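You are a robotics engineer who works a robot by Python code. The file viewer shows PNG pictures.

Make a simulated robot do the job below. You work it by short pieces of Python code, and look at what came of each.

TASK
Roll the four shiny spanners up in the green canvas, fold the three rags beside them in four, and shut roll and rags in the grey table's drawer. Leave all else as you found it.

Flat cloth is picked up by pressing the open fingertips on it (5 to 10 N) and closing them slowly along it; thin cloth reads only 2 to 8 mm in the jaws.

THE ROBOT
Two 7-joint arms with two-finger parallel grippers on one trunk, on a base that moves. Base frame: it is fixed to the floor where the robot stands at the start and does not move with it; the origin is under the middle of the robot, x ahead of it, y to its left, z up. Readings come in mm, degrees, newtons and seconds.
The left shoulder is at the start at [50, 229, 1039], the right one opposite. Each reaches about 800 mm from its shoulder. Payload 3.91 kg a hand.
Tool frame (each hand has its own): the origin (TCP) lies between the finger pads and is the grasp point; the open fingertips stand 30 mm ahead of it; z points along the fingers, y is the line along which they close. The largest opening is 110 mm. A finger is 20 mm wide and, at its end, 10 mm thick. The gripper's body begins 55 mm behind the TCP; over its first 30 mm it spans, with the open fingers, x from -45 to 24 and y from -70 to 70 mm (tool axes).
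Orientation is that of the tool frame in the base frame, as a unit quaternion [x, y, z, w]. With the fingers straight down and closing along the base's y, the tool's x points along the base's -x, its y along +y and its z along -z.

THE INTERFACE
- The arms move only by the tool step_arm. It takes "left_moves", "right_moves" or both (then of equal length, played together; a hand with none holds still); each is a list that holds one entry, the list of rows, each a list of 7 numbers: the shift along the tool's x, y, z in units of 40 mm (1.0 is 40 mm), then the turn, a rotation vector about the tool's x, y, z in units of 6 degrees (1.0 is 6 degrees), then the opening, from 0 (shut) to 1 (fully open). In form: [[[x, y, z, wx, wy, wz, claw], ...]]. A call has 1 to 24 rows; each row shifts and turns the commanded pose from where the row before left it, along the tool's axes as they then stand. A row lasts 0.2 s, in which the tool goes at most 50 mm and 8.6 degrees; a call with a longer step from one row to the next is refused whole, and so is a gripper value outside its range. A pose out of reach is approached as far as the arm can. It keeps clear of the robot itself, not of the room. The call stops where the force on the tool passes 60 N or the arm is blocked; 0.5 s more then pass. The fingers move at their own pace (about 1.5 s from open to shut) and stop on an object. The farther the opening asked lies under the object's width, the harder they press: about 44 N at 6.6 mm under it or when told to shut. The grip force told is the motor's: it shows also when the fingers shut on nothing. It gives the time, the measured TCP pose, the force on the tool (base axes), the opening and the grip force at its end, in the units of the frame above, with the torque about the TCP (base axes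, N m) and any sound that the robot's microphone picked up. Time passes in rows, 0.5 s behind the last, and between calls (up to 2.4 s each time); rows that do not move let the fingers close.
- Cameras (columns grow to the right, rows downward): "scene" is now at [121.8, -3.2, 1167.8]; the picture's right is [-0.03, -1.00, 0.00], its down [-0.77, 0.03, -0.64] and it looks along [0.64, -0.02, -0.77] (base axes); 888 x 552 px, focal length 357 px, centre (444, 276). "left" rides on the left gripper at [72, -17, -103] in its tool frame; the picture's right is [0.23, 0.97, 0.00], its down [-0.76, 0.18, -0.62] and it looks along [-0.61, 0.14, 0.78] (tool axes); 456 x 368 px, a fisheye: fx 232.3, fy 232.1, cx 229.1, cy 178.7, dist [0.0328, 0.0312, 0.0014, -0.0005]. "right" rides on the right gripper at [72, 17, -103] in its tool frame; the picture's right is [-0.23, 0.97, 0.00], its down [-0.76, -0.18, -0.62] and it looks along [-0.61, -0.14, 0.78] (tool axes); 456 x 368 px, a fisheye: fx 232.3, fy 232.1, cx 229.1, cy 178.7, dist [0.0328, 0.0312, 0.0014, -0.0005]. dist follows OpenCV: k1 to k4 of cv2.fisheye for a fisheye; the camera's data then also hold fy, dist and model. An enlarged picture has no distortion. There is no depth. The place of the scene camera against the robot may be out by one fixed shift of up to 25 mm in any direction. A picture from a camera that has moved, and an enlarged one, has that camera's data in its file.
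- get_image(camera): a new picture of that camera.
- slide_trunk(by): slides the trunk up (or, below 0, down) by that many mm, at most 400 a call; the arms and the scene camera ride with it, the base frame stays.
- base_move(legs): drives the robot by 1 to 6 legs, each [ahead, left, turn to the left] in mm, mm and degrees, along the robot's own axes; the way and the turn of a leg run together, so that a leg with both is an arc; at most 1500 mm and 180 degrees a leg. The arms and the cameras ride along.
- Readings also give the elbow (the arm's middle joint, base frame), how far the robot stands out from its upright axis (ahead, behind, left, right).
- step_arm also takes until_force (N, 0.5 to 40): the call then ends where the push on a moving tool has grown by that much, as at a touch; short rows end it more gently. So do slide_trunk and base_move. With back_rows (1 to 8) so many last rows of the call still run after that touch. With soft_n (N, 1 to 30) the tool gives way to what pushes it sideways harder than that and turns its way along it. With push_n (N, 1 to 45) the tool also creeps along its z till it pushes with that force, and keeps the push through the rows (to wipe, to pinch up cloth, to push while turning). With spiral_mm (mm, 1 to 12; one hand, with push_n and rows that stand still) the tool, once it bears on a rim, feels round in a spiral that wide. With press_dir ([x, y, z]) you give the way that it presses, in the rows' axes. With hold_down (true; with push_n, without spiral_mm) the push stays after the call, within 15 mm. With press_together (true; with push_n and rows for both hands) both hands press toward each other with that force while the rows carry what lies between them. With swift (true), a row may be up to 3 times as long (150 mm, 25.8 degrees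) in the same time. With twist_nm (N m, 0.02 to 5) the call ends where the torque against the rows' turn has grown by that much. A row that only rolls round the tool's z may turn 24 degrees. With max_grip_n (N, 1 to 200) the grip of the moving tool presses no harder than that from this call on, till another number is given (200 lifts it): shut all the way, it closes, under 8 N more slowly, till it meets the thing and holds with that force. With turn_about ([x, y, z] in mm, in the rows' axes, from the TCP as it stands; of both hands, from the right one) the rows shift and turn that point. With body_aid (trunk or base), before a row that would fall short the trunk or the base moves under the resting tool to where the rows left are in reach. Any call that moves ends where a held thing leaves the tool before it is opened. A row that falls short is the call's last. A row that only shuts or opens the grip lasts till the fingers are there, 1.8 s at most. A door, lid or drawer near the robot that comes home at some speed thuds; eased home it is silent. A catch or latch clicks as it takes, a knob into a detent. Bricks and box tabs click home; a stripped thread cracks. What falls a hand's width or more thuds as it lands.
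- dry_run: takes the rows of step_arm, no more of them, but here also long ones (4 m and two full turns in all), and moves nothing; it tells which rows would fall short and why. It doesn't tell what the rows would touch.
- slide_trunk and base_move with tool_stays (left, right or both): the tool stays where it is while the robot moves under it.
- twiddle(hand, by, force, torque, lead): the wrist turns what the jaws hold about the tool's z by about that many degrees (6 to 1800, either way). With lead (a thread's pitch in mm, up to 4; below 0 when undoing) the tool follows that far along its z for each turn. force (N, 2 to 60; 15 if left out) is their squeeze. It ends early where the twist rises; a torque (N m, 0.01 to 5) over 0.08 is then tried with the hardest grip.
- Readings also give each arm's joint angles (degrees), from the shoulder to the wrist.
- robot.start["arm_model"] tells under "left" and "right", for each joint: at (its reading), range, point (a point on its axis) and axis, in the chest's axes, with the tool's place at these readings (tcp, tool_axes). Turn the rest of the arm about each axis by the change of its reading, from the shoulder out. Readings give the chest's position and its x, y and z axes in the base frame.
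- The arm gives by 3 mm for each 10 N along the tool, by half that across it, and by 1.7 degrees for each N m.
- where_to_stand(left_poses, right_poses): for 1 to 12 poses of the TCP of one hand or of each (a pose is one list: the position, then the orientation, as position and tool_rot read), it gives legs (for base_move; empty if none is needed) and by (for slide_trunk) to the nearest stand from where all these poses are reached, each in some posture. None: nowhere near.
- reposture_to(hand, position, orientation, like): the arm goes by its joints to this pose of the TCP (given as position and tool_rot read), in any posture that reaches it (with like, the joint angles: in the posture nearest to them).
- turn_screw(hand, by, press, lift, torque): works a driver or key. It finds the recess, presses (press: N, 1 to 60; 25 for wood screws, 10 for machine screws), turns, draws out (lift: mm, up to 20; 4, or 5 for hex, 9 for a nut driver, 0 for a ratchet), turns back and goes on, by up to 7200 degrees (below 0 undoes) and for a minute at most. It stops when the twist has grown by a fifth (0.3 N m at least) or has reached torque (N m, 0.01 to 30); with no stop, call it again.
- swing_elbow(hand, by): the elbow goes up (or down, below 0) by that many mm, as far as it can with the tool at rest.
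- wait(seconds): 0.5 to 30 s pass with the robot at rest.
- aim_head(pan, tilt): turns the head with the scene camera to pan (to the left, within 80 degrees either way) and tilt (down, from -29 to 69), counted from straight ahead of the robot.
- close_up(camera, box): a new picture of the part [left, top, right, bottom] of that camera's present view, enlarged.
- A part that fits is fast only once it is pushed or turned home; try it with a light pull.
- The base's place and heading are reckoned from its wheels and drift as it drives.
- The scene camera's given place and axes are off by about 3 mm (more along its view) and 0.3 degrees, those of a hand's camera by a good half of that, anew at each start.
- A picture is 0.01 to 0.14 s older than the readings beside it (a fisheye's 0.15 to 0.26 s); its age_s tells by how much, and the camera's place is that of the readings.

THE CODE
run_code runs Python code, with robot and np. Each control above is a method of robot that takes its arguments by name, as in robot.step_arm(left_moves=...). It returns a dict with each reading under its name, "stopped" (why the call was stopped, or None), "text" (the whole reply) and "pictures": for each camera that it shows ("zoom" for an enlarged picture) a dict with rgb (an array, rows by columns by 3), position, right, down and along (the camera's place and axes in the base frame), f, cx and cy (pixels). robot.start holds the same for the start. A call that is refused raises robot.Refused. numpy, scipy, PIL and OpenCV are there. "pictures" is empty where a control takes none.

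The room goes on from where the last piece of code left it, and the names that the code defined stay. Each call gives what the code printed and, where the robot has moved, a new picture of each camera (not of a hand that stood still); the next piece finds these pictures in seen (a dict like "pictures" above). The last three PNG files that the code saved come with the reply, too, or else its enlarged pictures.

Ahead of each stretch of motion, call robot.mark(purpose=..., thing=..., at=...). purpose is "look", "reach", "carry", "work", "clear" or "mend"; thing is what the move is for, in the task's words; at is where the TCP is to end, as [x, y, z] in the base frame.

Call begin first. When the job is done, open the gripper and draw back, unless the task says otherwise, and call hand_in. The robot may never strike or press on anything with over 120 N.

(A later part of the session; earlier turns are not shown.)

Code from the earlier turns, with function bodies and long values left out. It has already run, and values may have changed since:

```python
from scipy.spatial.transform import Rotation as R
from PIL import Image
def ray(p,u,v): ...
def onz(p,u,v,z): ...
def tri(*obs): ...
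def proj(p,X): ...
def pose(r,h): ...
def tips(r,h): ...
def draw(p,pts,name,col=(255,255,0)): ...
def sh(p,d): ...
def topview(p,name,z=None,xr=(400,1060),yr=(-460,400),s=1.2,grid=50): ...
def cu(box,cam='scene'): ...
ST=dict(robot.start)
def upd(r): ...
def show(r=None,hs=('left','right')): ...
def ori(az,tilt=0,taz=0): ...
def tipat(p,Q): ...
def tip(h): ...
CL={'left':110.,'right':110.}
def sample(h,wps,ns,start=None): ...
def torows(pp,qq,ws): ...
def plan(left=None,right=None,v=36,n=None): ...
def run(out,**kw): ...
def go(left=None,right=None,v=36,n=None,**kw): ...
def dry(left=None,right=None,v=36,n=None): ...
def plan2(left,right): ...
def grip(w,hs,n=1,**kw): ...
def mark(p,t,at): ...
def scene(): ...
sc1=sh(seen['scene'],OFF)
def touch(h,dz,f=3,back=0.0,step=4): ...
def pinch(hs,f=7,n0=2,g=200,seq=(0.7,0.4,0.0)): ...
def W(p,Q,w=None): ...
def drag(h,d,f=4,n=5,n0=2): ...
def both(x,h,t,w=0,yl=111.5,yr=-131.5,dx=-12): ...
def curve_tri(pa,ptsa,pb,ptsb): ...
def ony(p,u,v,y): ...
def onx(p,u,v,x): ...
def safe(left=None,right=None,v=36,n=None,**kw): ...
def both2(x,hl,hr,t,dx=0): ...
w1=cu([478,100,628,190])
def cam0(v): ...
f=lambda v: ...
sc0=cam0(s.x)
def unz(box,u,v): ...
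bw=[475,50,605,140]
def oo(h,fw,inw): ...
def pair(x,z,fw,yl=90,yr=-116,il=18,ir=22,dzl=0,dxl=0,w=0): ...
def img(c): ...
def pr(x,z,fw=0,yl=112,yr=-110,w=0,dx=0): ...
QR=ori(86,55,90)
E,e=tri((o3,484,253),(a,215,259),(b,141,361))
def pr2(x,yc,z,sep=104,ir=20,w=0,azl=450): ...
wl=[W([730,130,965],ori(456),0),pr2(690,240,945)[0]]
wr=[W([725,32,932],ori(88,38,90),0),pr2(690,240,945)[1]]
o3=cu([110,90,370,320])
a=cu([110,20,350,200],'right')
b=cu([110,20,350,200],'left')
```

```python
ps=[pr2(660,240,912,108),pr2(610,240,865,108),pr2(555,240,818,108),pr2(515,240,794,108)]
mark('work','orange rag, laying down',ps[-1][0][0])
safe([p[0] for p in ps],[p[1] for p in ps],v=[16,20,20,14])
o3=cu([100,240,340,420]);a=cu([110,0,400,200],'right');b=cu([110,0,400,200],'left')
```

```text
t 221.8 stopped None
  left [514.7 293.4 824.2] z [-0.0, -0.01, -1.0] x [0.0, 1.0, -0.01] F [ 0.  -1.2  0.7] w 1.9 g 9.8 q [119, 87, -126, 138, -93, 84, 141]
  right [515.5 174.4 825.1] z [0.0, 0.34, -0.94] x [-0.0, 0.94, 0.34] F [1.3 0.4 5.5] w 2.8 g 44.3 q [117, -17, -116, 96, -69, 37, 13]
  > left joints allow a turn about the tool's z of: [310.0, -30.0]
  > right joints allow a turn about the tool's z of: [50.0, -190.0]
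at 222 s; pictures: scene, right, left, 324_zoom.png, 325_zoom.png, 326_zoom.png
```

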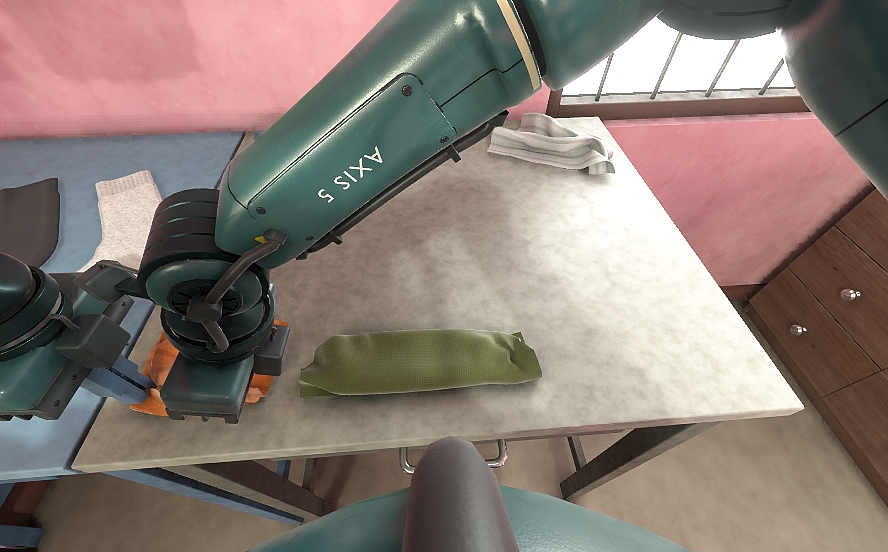

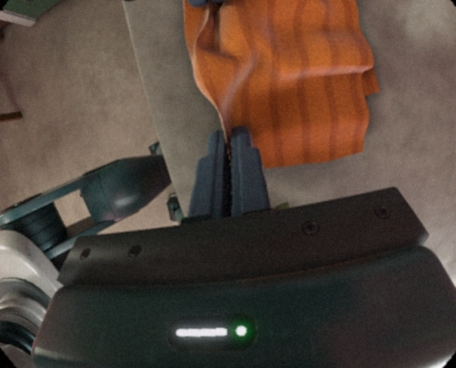

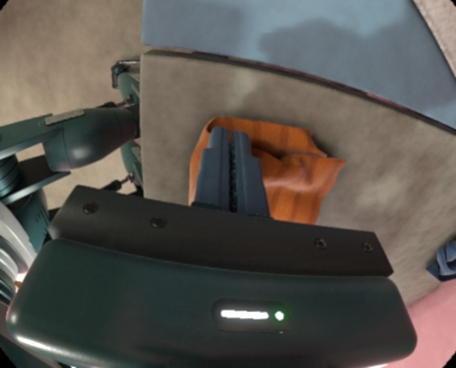

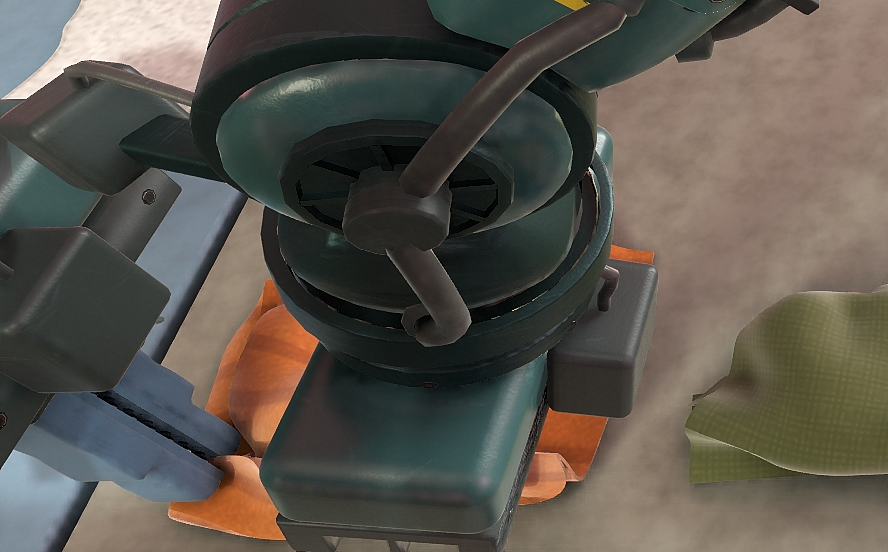

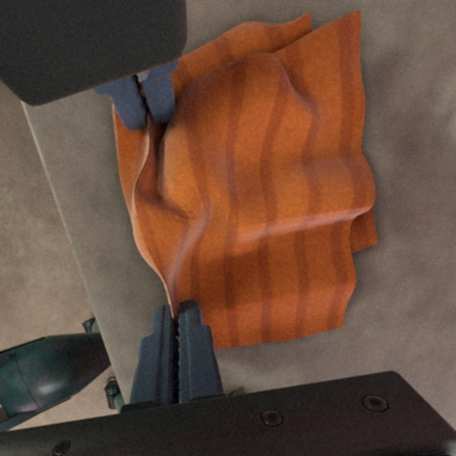

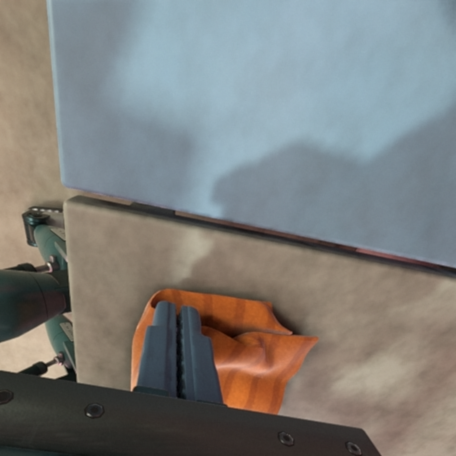

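```python
mark('clear','orange rag',[700,-200,920])
wl=[W([515,294,796],ori(450),16),W([520,298,835],ori(450),18),W([600,290,880],ori(410),30),W([690,250,900],ori(360),34)]
wr=[W([515,185,799],ori(90,20,90),16),W([518,168,840],ori(90,20,90),18),W([610,20,890],ori(90,12,90),30),W([720,-200,900],ori(90,0,90),40)]
safe(wl,wr,n=[3,2,0,0])
o3=cu([110,280,330,440]);topview([scene(),o3],'a.png',z=790,xr=(460,700),yr=(100,360),s=3,grid=20);Image.fromarray(o3['rgb']).save('b.png')
```

```text
t 226.5 stopped None
  left [690.7 249.8 929.8] z [-0.01, 0.01, -1.0] x [1.0, 0.0, -0.01] F [ 0.2 -0.3  0. ] w 34.1 g 0.0 q [114, 53, -108, 99, -76, 91, 44]
  right [ 720.6 -199.9  929.5] z [-0.01, -0.0, -1.0] x [-0.0, 1.0, -0.0] F [ 0.  -0.1 -0.2] w 39.7 g 0.1 q [122, 33, -121, 91, -63, 79, -42]
  > left joints allow a turn about the tool's z of: [210.0, -130.0]
  > right joints allow a turn about the tool's z of: [220.0, -130.0]
at 226 s; pictures: scene, right, left, a.png, b.png
```

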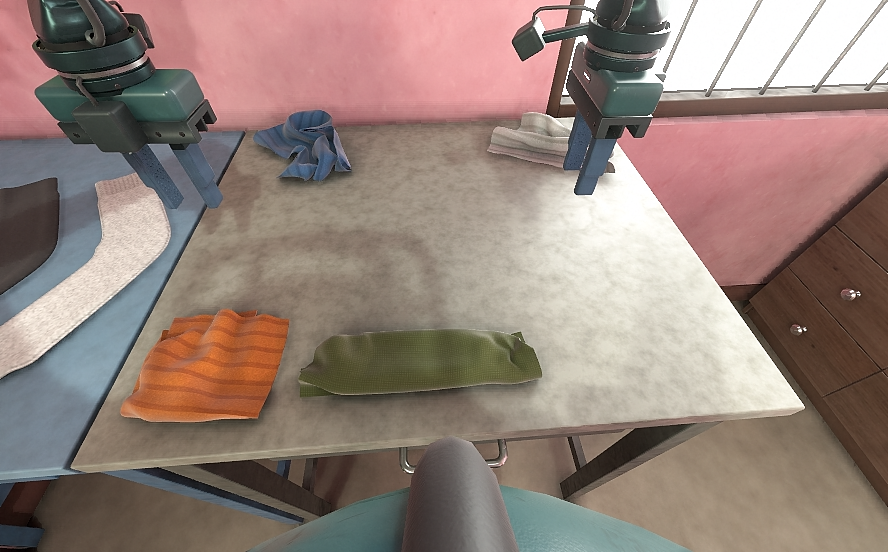

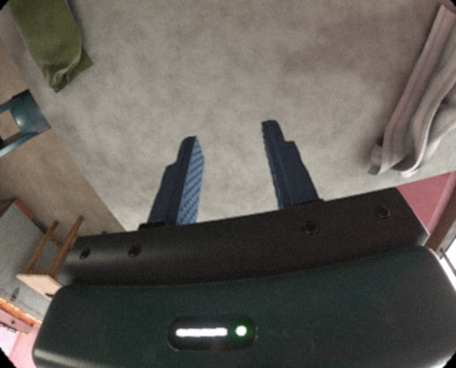

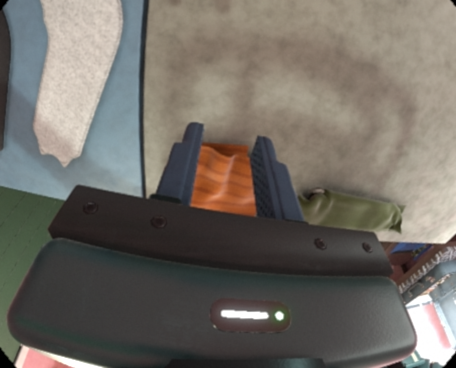

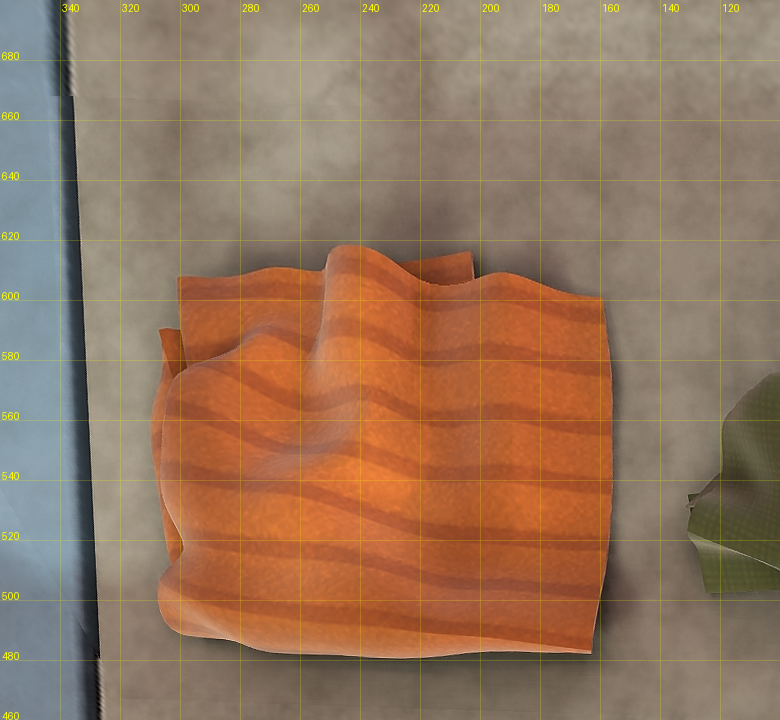

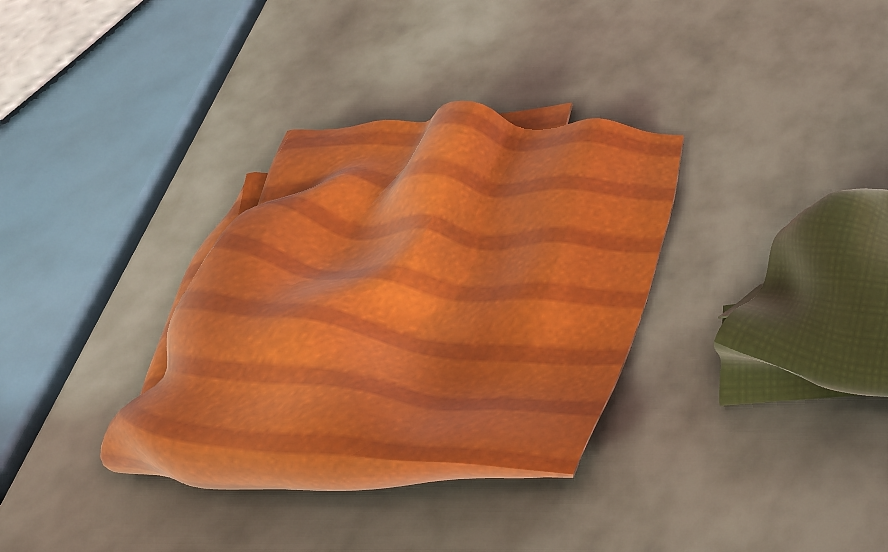

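```python
mark('mend','orange rag, short corner',[628,208,845])
safe(left=[W([650,220,850],ori(360),0),W([630,208,815],ori(360),0)],v=22)
b=cu([110,60,350,210],'left');topview([img('left'),b],'a.png',z=785,xr=(540,680),yr=(120,340),s=4,grid=10)
```

```text
t 228.2 stopped None
  left [629.9 207.9 844.2] z [0.0, -0.0, -1.0] x [1.0, 0.0, 0.0] F [ 0.  -0.7  0.2] w 0.0 g 34.2 q [108, 56, -112, 117, -84, 79, 59]
  > left joints allow a turn about the tool's z of: [230.0, -110.0]
at 228 s; pictures: scene, left, a.png
```

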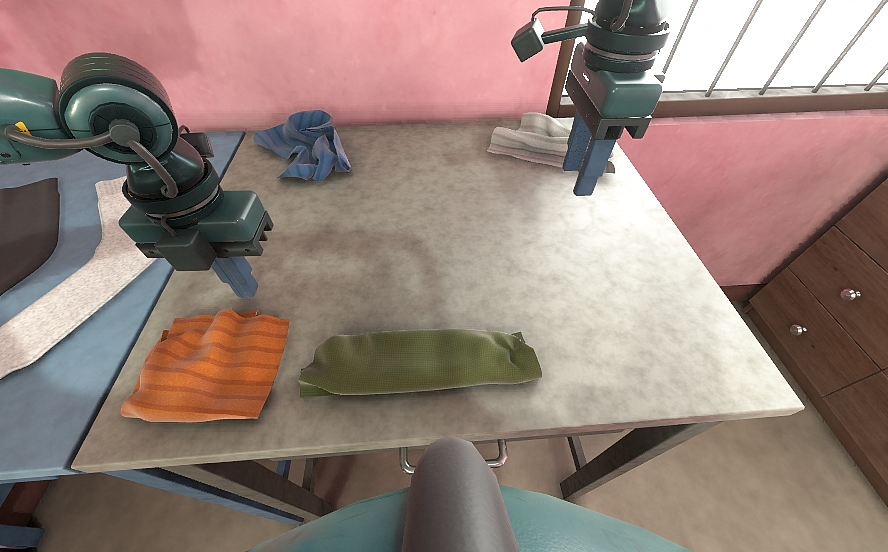

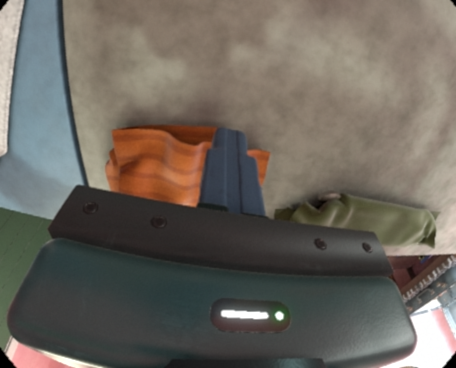

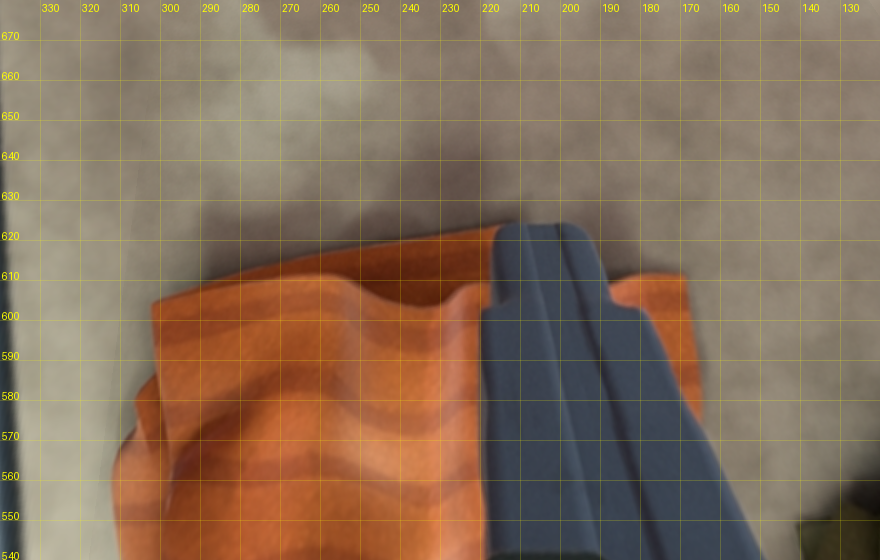

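```python
show(ST)
mark('mend','orange rag, short corner',[625,180,812])
safe(left=[W([625,216,783.5],ori(360),0)],v=10)
drag('left',[0,-36,0],f=4,n=5,n0=3)
safe(left=[W([628,180,812],ori(360),0),W([680,170,850],ori(350),0)],v=22)
o3=cu([110,280,330,440]);topview([scene(),o3],'a.png',z=790,xr=(460,700),yr=(100,360),s=3,grid=20);Image.fromarray(o3['rgb']).save('b.png')
```

```text
t 228.2 stopped None
  left [629.9 207.9 844.2] z [0.0, -0.0, -1.0] x [1.0, 0.0, 0.0] F [ 0.  -0.7  0.2] w 0.0 g 34.2 q [108, 56, -112, 117, -84, 79, 59]
  right [ 720.5 -199.4  929.3] z [-0.01, -0.0, -1.0] x [-0.0, 1.0, -0.0] F [0. 0. 0.] w 39.7 g 0.0 q [122, 33, -121, 91, -63, 79, -42]
  > left joints allow a turn about the tool's z of: [230.0, -110.0]
t 229.3 stopped None
  left [625.7 217.  813.7] z [0.0, 0.0, -1.0] x [1.0, 0.0, 0.0] F [ 0.  -0.8  0. ] w 0.0 g 34.1 q [104, 57, -114, 117, -88, 76, 58]
  > left joints allow a turn about the tool's z of: [230.0, -110.0]
t 231.3 stopped None
  left [626.  180.6 811.6] z [0.0, 0.0, -1.0] x [1.0, 0.0, 0.0] F [-0.1  0.4  2.6] w 0.0 g 33.8 q [103, 51, -112, 117, -88, 75, 64]
  > left joints allow a turn about the tool's z of: [230.0, -100.0]
t 232.8 stopped None
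  left [679.5 169.3 879.4] z [-0.0, -0.0, -1.0] x [0.98, -0.18, -0.0] F [-0.1 -0.4  0.1] w 0.0 g 34.3 q [107, 45, -106, 104, -79, 84, 47]
  > left joints allow a turn about the tool's z of: [220.0, -130.0]
at 233 s; pictures: scene, left, a.png, b.png
```

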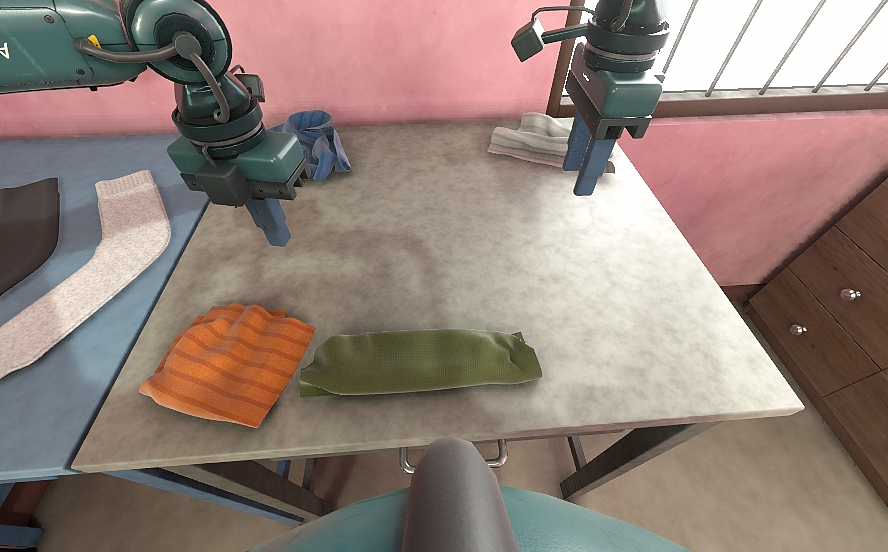

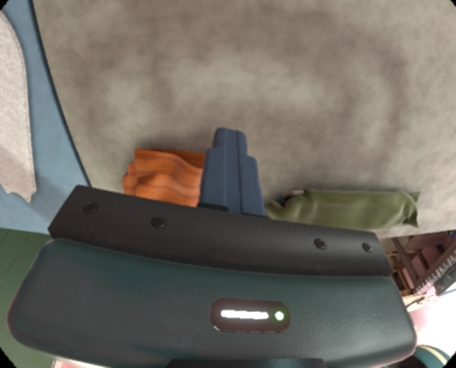

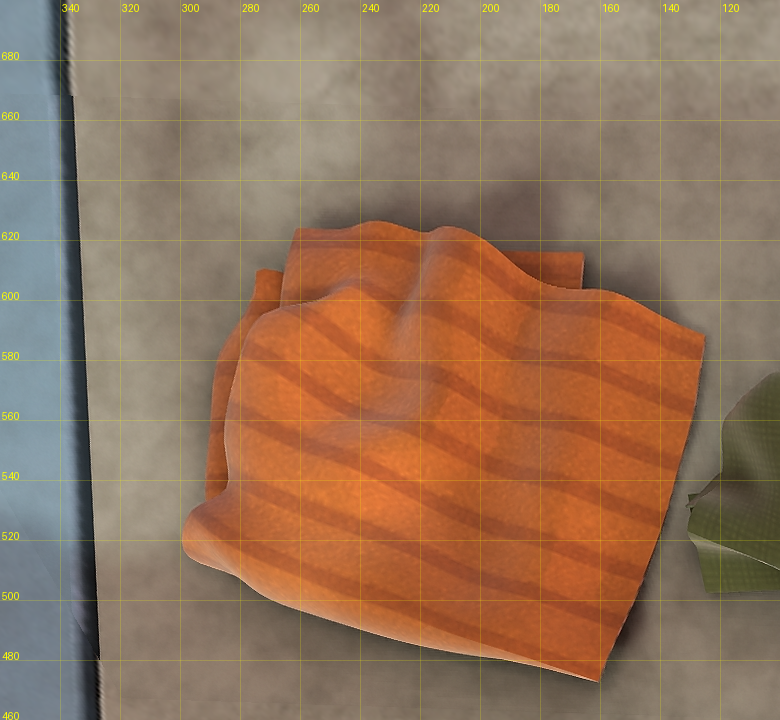

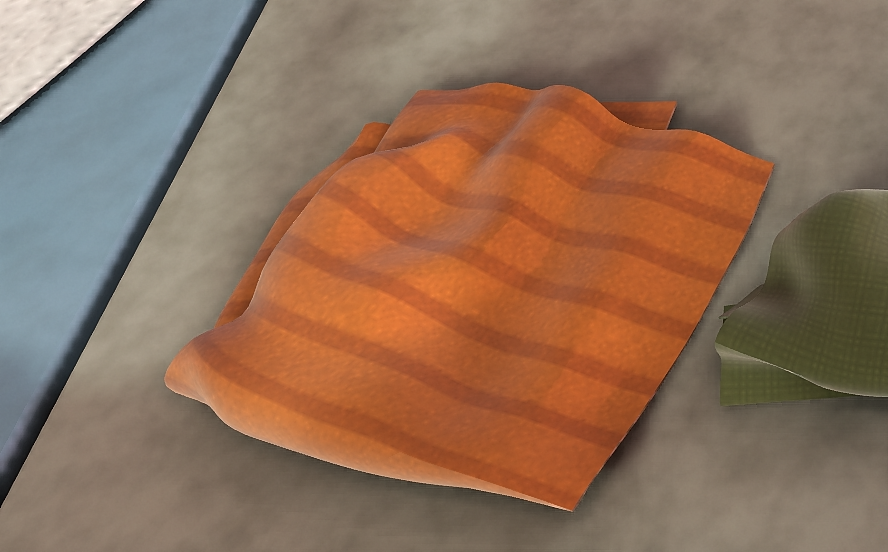

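```python
w2=cu([560,120,640,190]);r2=cu([340,90,456,210],'right')
print(tri((sc0,*unz(bw,747,377)),(sc1,614.5,173.5)))
print('arch',tri((sc0,*unz(bw,705,307)),(w1,750,370)),'dip',tri((sc0,*unz(bw,555,367)),(w1,565,425)))
```

```text
(array([ 890.2, -343.5,  790.4]), [0.2, 0.2])
arch (array([ 899.8, -323.4,  810.2]), [1.9, 1.9]) dip (array([ 912. , -279.2,  784.1]), [2.1, 2.1])
at 233 s; pictures: 346_zoom.png, 347_zoom.png
```

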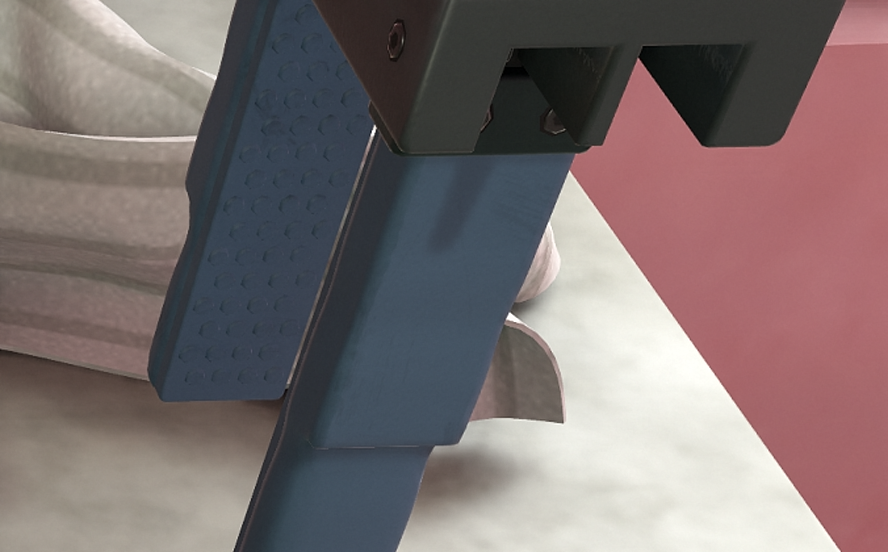

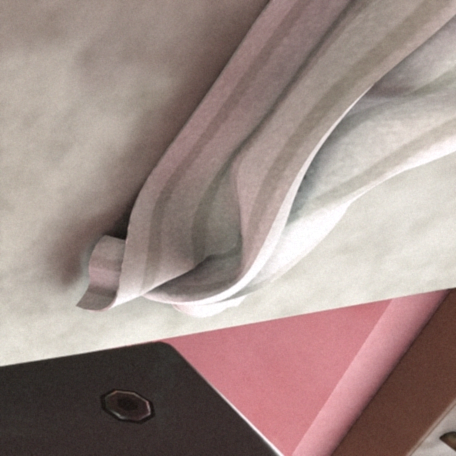

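```python
QL=ori(-20,50,-20)
wl=[W([820,20,865],ori(-15,25,-20),30),W([945,-130,812],QL,30)]
wr=[W([700,-260,900],ori(90),44),W([680,-310,900],ori(90,10,90),44)]
mark('reach','white rag, left corner',wl[-1][0])
safe(wl,wr,v=30)
a=cu([130,20,330,200],'left');w2=cu([470,100,630,200])
```

```text
t 236.1 stopped None
  left [ 922.7 -121.8  830.9] z [0.72, -0.26, -0.64] x [0.6, -0.22, 0.77] F [ 0.5 -0.6 -0.5] w 30.1 g 0.1 q [87, -10, -108, 40, -116, 37, 51]
  right [ 679.5 -314.5  929.2] z [0.01, 0.17, -0.99] x [0.0, 0.99, 0.17] F [-0.1 -0.2 -0.1] w 43.7 g 0.0 q [127, 58, -124, 101, -64, 80, -55]
  > left joints allow a turn about the tool's z of: [220.0, -130.0]
  > right joints allow a turn about the tool's z of: [230.0, -120.0]
at 236 s; pictures: scene, right, left, 350_zoom.png, 351_zoom.png
```

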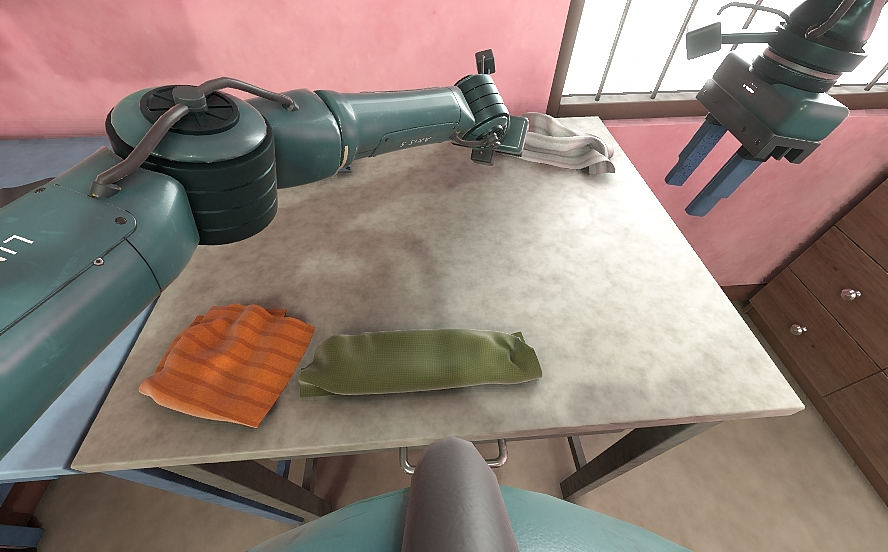

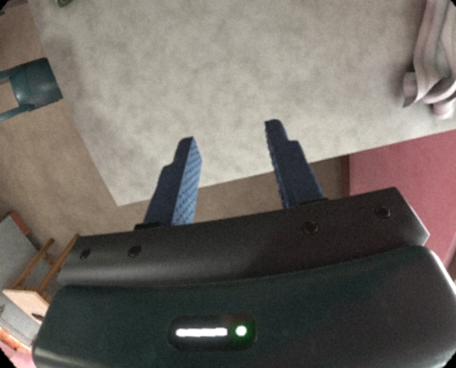

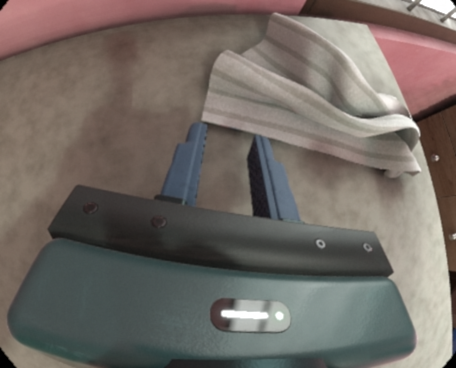

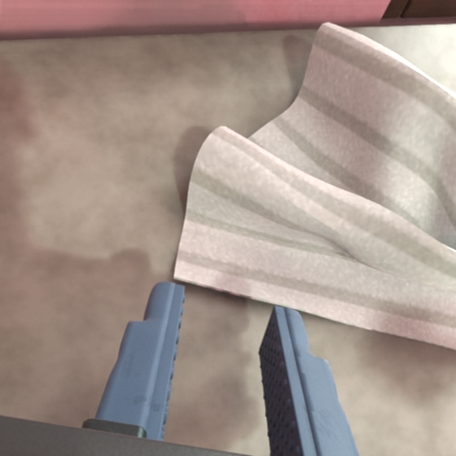

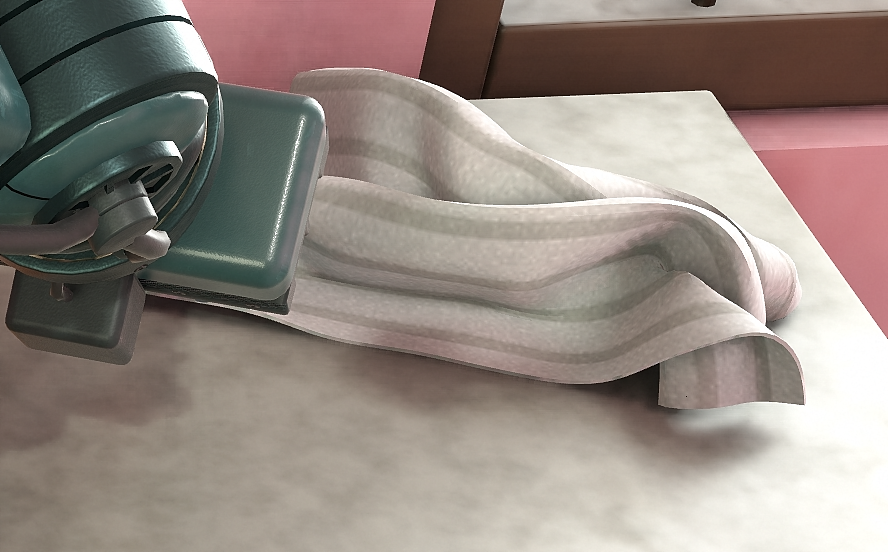

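```python
C,e=tri((a,175,277),(w1,52,314));print(C,e)
print('left edge',tri((a,186,215),(w1,75,275)),tri((a,218,127),(w1,112,171)))
print([onz(a,*uv,787) for uv in[(175,277),(230,292),(300,311),(400,337)]])
```

```text
[ 970.9 -121.1  788.5] [3.5, 3.5]
left edge (array([1000.3, -131.9,  784.6]), [4.0, 4.0]) (array([1022.4, -145.6,  808.4]), [2.8, 2.8])
[array([ 971.9, -117.8,  787. ]), array([ 962.5, -139.2,  787. ]), array([ 950.2, -167.6,  787. ]), array([ 932.2, -210.4,  787. ])]
at 236 s; pictures: none, as the robot has not moved
```

```python
mark('reach','white rag, left corner',tipat([980,-142,812],QL))
r=upd(robot.base_move(legs=[[36,-12,0]]));show(r);print(r['robot x, y, heading'],r['chest position'])
a=cu([130,20,330,200],'left');Lc=img('left');print(tip('left'))
```

```text
t 237.5 stopped None
  left [ 957.6 -134.1  831.1] z [0.72, -0.26, -0.64] x [0.6, -0.22, 0.77] F [ 0.7 -0.9 -0.5] w 30.1 g 0.2 q [88, -10, -108, 40, -116, 37, 51]
  right [ 714.7 -327.2  929.7] z [0.01, 0.17, -0.99] x [0.0, 0.99, 0.17] F [ 0.  -0.2 -0.3] w 43.7 g 0.1 q [127, 58, -124, 100, -64, 80, -55]
[257.7, -37.9, -0.1] [260.8, -36.6, 1036.8]
[ 979.2 -141.9  811.8]
at 238 s; pictures: scene, right, left, 354_zoom.png
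```

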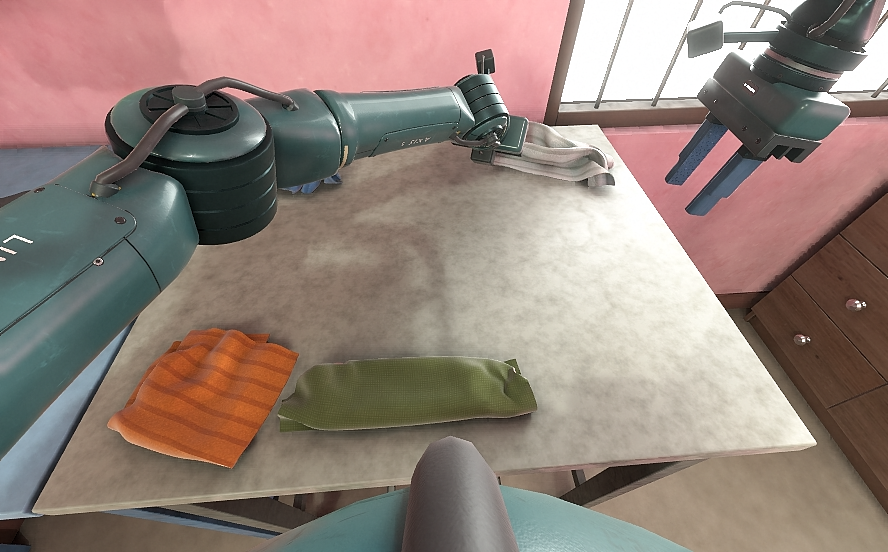

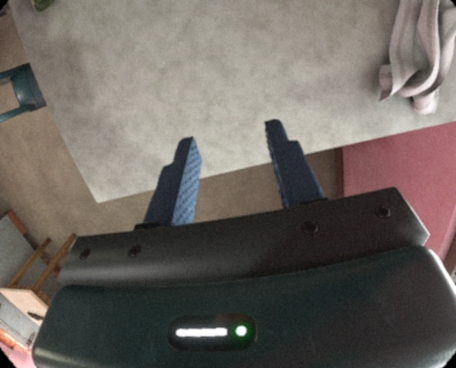

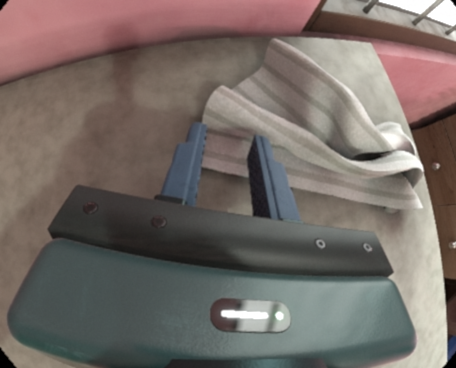

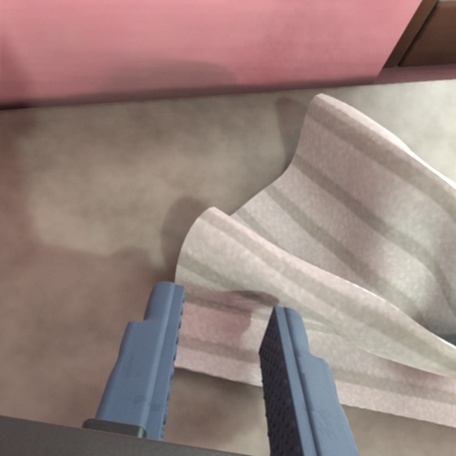

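```python
print([onz(a,*uv,787) for uv in[(180,368),(260,386),(340,401),(178,280)]])
def pinch(hs,f=7,n0=3,g=200,seq=(0.6,0.0),down=False):
    out={}
    for h in hs:
        w=CL[h];ws=[w]*n0+[w*s for s in seq]
        out[h]=[[0,0,0,0,0,0,float(x/110)] for x in ws]
    kw={}
    if down: kw['press_dir']=[float(v) for v in pose(ST,hs[0])[1].inv().apply([0,0,-1])]
    r=run(out,push_n=f,max_grip_n=g,**kw);show(r,hs);return r
mark('reach','white rag, left corner',tipat([978,-144,789],QL))
if safe(left=[W([978,-144,791],QL,32)],v=8):
    pinch(['left'],f=7,down=True)
a=cu([150,50,310,190],'left')
```

```text
[array([ 968.8, -125.3,  787. ]), array([ 956.2, -155.7,  787. ]), array([ 944.3, -188.1,  787. ]), array([1005.2, -131.2,  787. ])]
t 239.0 stopped None
  left [ 956.6 -136.2  810.1] z [0.72, -0.26, -0.64] x [0.6, -0.22, 0.77] F [ 0.7 -1.2 -0.3] w 31.0 g 0.0 q [85, -11, -109, 38, -118, 35, 52]
  > left joints allow a turn about the tool's z of: [230.0, -130.0]
t 245.4 stopped None
  left [ 957.1 -136.8  808.9] z [0.72, -0.26, -0.64] x [0.6, -0.22, 0.77] F [-0.6 -0.9  7.4] w 2.5 g 10.7 q [85, -11, -109, 37, -118, 35, 52]
  > left joints allow a turn about the tool's z of: [230.0, -130.0]
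at 245 s; pictures: scene, left, 360_zoom.png
```

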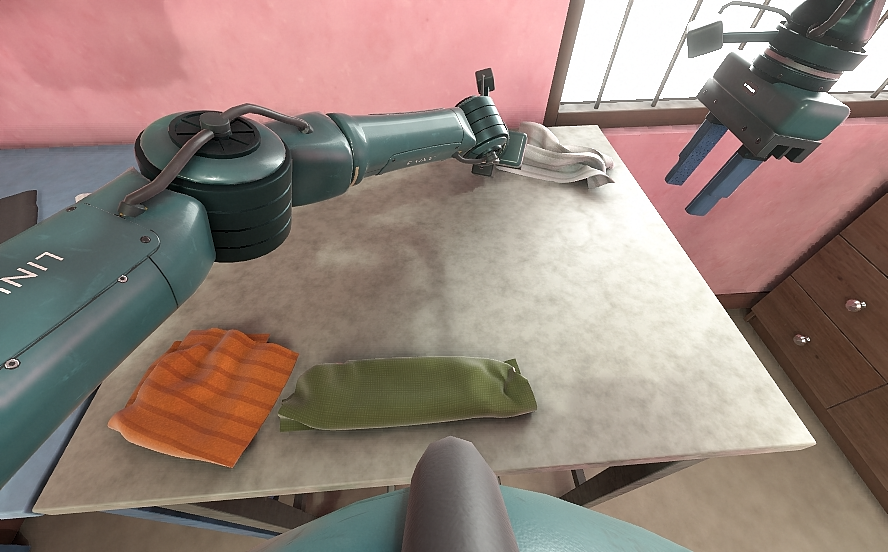

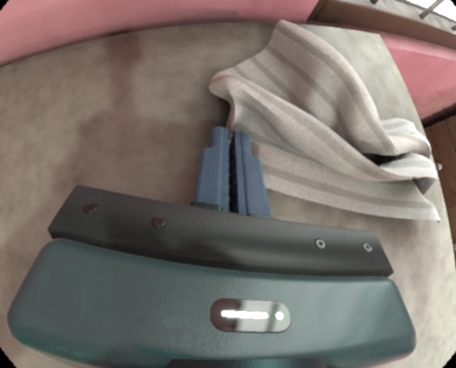

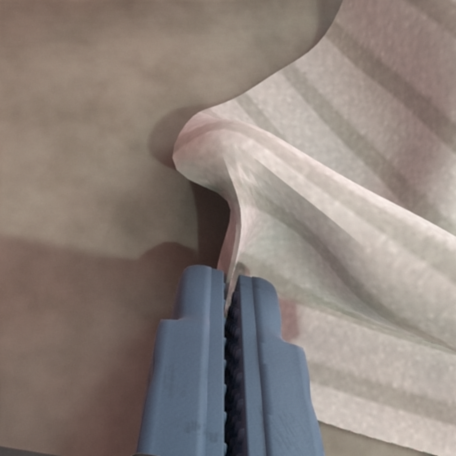

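```python
wl=[W([955,-125,835],ori(-20,46,-20),0),W([870,-40,960],ori(-15,32,-15),0),W([790,30,1125],ori(-10,22,-10),0)]
mark('work','white rag, spreading',wl[-1][0])
safe(left=wl,v=[18,32,32])
w2=cu([270,0,570,290]);a=cu([110,0,350,200],'left')
```

```text
t 249.2 stopped None
  left [ 779.6   31.3 1150.1] z [0.37, -0.06, -0.93] x [0.91, -0.16, 0.37] F [ 0.4 -1.  -0.5] w 2.5 g 10.2 q [125, 19, -89, 73, -77, 96, 46]
  > left joints allow a turn about the tool's z of: [210.0, -130.0]
at 251 s; pictures: scene, left, 364_zoom.png, 365_zoom.png
```

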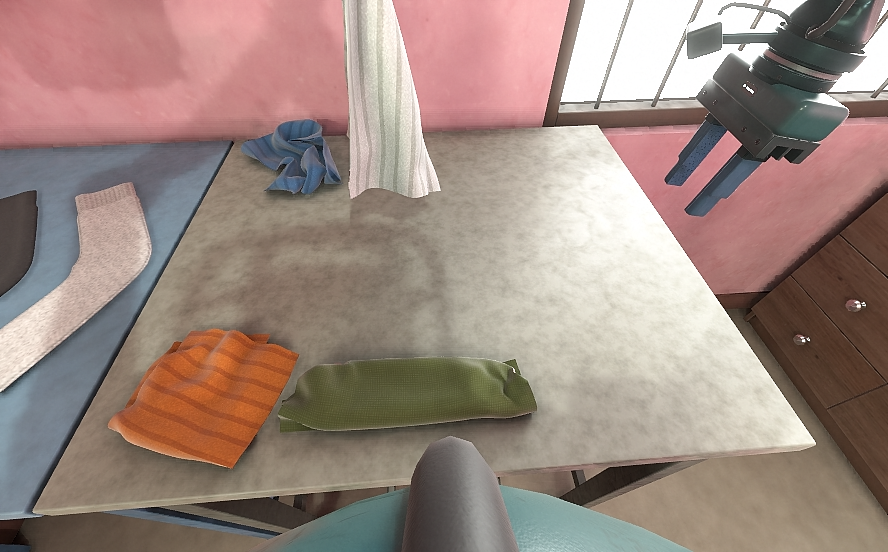

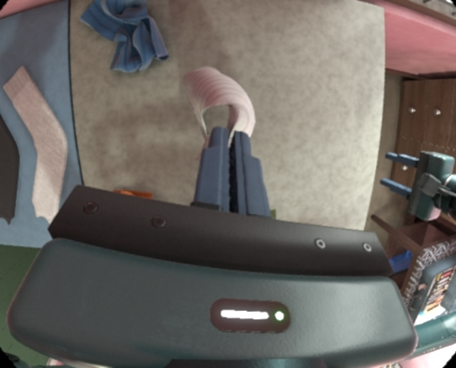

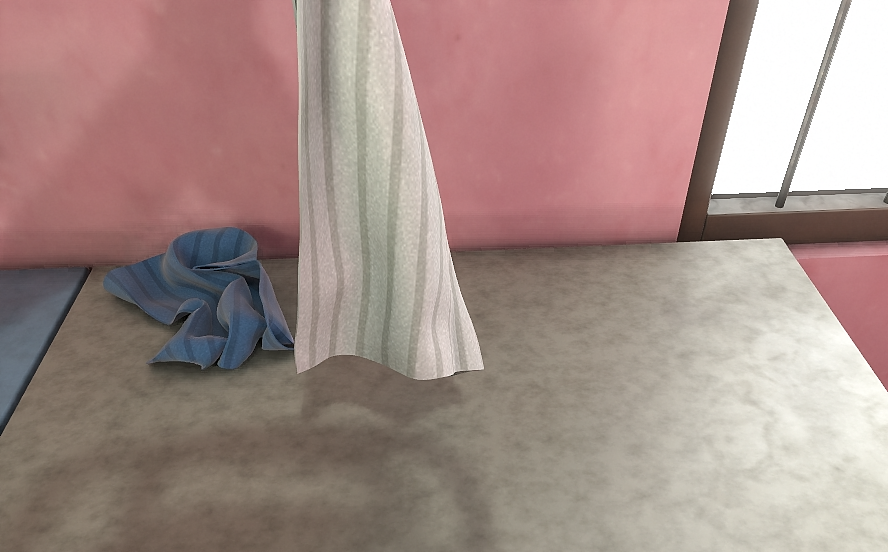

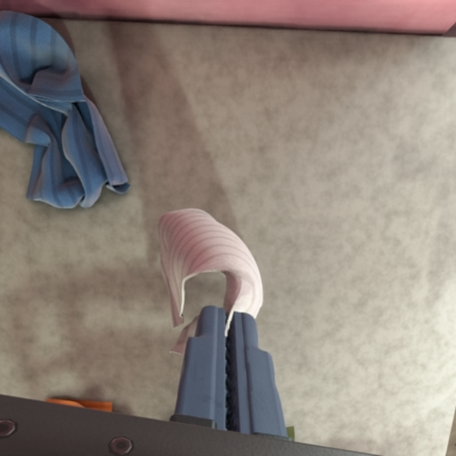

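```python
a2=cu([170,50,280,180],'left');w3=cu([335,130,455,215])
print(tri((w2,297,372),(a,170,352)),tri((w2,297,372),(a,175,327)))
for t in(400,450,500,550,600):
    o,d=ray(w2,484,370);X=o+d*t;print(X,proj(a2,X))
print(tip('left'))
```

```text
(array([730.7,  71.4, 902.7]), [0.3, 0.3]) (array([754.8,  72.7, 884.8]), [5.7, 5.7])
[709.1 -42.2 917.9] [[342.1 440. ]]
[748.7 -43.1 887.4] [[337.6 353.9]]
[788.3 -44.  856.9] [[333.6 275.2]]
[828.  -45.  826.4] [[329.8 202.9]]
[867.6 -45.9 796. ] [[326.4 136.4]]
[ 790.6   29.4 1122.2]
at 253 s; pictures: 367_zoom.png, 368_zoom.png
```

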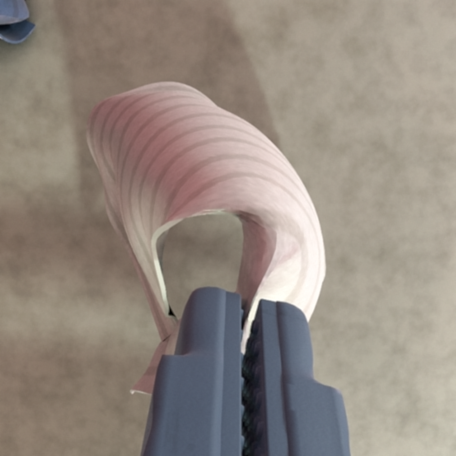

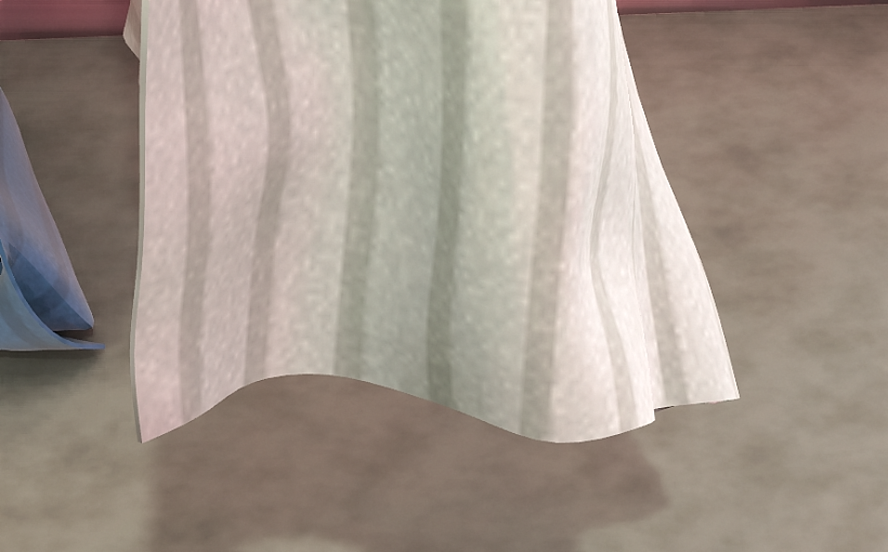

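```python
def ry(fw,Q): return R.from_euler('y',-fw,degrees=True)*Q
QR=ori(90,70,90)
wl=[W([785,50,1120],ry(21,ori(45)),0),W([780,70,1115],ry(20,ori(98)),0)]
wr=[W([740,-220,915],ori(90,40,90),50),W([760,-85,925],QR,50)]
mark('reach','white rag, second corner',wr[-1][0])
safe(wl,wr,v=22)
w2=cu([290,0,590,290]);a=cu([110,0,350,200],'right');b=cu([110,0,350,200],'left')
```

```text
t 255.8 stopped None
  left [ 770.4   69.5 1143.6] z [0.34, 0.0, -0.94] x [-0.13, 0.99, -0.04] F [-0.2 -0.9 -0.2] w 2.5 g 10.2 q [132, 23, -99, 77, -71, 95, 151]
  right [ 760.8 -113.2  935.5] z [-0.0, 0.94, -0.35] x [-0.0, 0.35, 0.94] F [-1.1 -1.   0.2] w 49.9 g 0.2 q [92, 48, -100, 92, -19, 46, -81]
  > left joints allow a turn about the tool's z of: [320.0, -20.0]
  > right joints allow a turn about the tool's z of: [290.0, -110.0]
at 258 s; pictures: scene, right, left, 371_zoom.png, 372_zoom.png, 373_zoom.png
```

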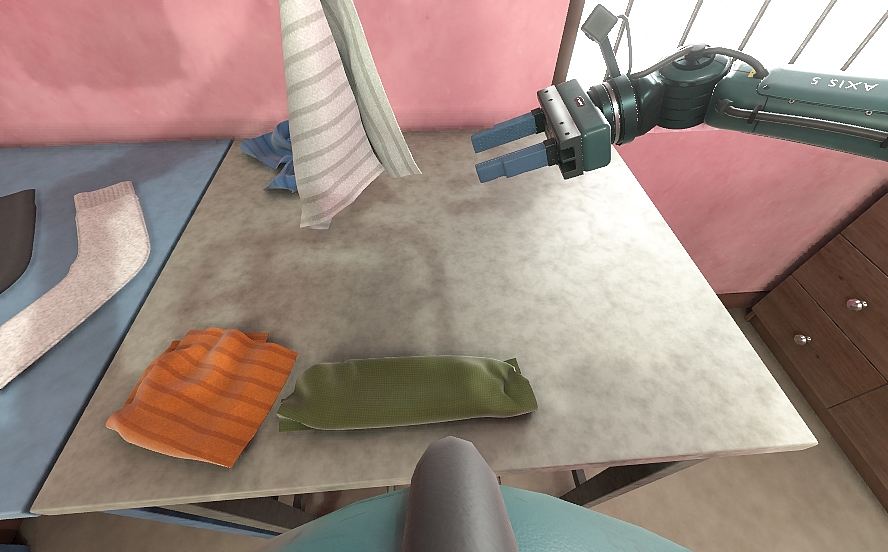

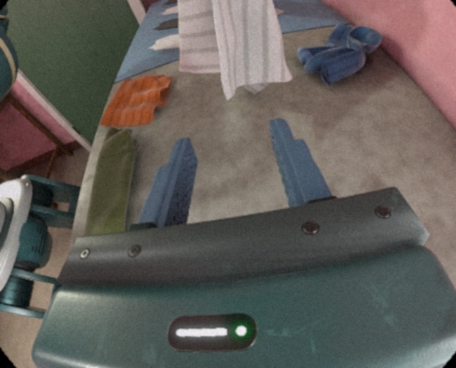

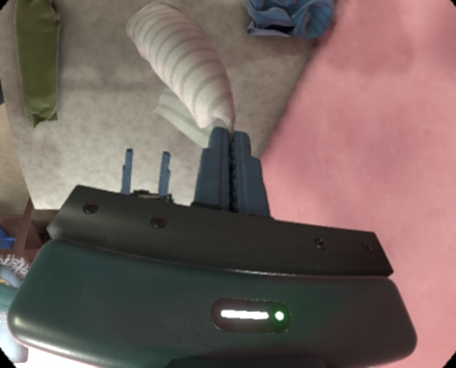

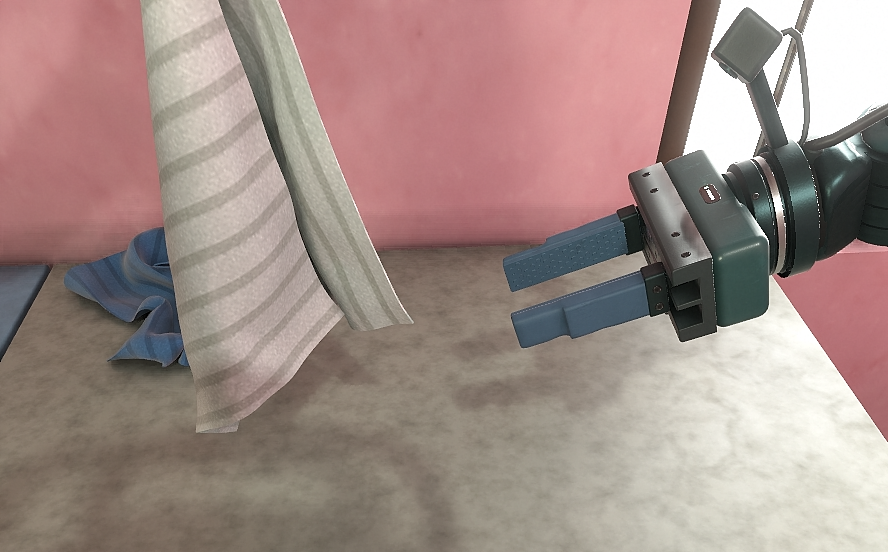

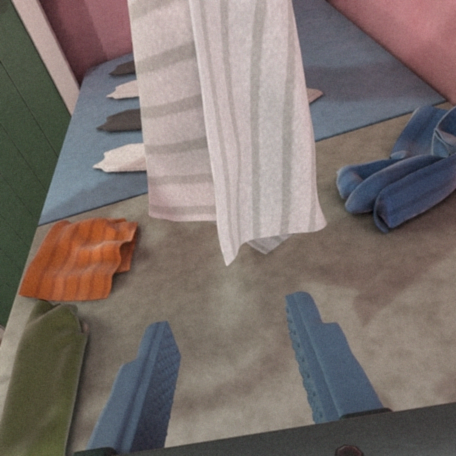

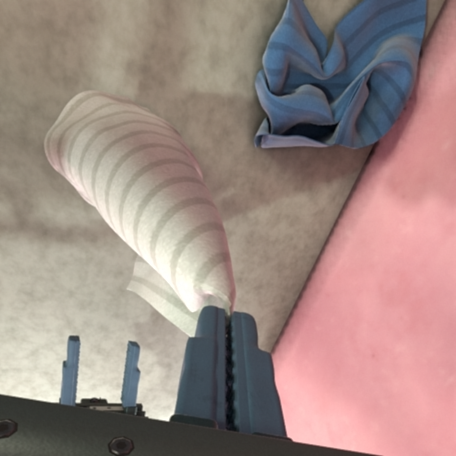

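```python
C,e=tri((w2,413,322),(a,227,266),(b,126,289));print(C,e,tri((w2,413,322),(a,227,266)))
print('edge bend',tri((w2,358,330),(a,242,243)))
print('up edge',curve_tri(a,[(214,180),(200,80)],w2,[(413,322),(380,260),(340,160),(300,60)]))
print(tip('left'),tip('right'))
```

```text
[769.8 -24.4 909. ] [2.5, 7.2, 8.5] (array([763.4, -24. , 909.3]), [1.8, 1.8])
edge bend (array([774. ,  12.2, 896.3]), [2.4, 2.4])
(214, 180) (array([765.9,  -6.8, 948.3]), [0.2, 0.2])
(200, 80) (array([769.2,   5. , 984.6]), [0.1, 0.1])
up edge [(array([765.9,  -6.8, 948.3]), [0.2, 0.2]), (array([769.2,   5. , 984.6]), [0.1, 0.1])]
[ 780.7   69.6 1115.4] [760.7 -85.  925.1]
at 258 s; pictures: none, as the robot has not moved
```

```python
QR=ori(80,70,80)
mark('reach','white rag, second corner',tipat([768,-4,913],QR))
safe(right=[W([761,-40,925],QR,40),W([768,-4,913],QR,40)],v=15)
grip(0,['right'])
w2=cu([330,60,570,240]);a=cu([150,40,310,180],'right')
```

```text
t 260.7 stopped None
  right [762.8 -31.7 923.3] z [0.17, 0.93, -0.34] x [0.06, 0.33, 0.94] F [-1.3 -1.   0.2] w 39.7 g 0.0 q [94, 40, -104, 99, -24, 22, -70]
  > right joints allow a turn about the tool's z of: [310.0, -130.0]
t 261.6 stopped None
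  right [762.7 -31.7 923.3] z [0.17, 0.93, -0.34] x [0.06, 0.33, 0.94] F [-1.3 -0.9  0.3] w 1.9 g 44.1 q [94, 40, -104, 99, -24, 22, -70]
  > right joints allow a turn about the tool's z of: [310.0, -130.0]
at 263 s; pictures: scene, right, 378_zoom.png, 379_zoom.png
```

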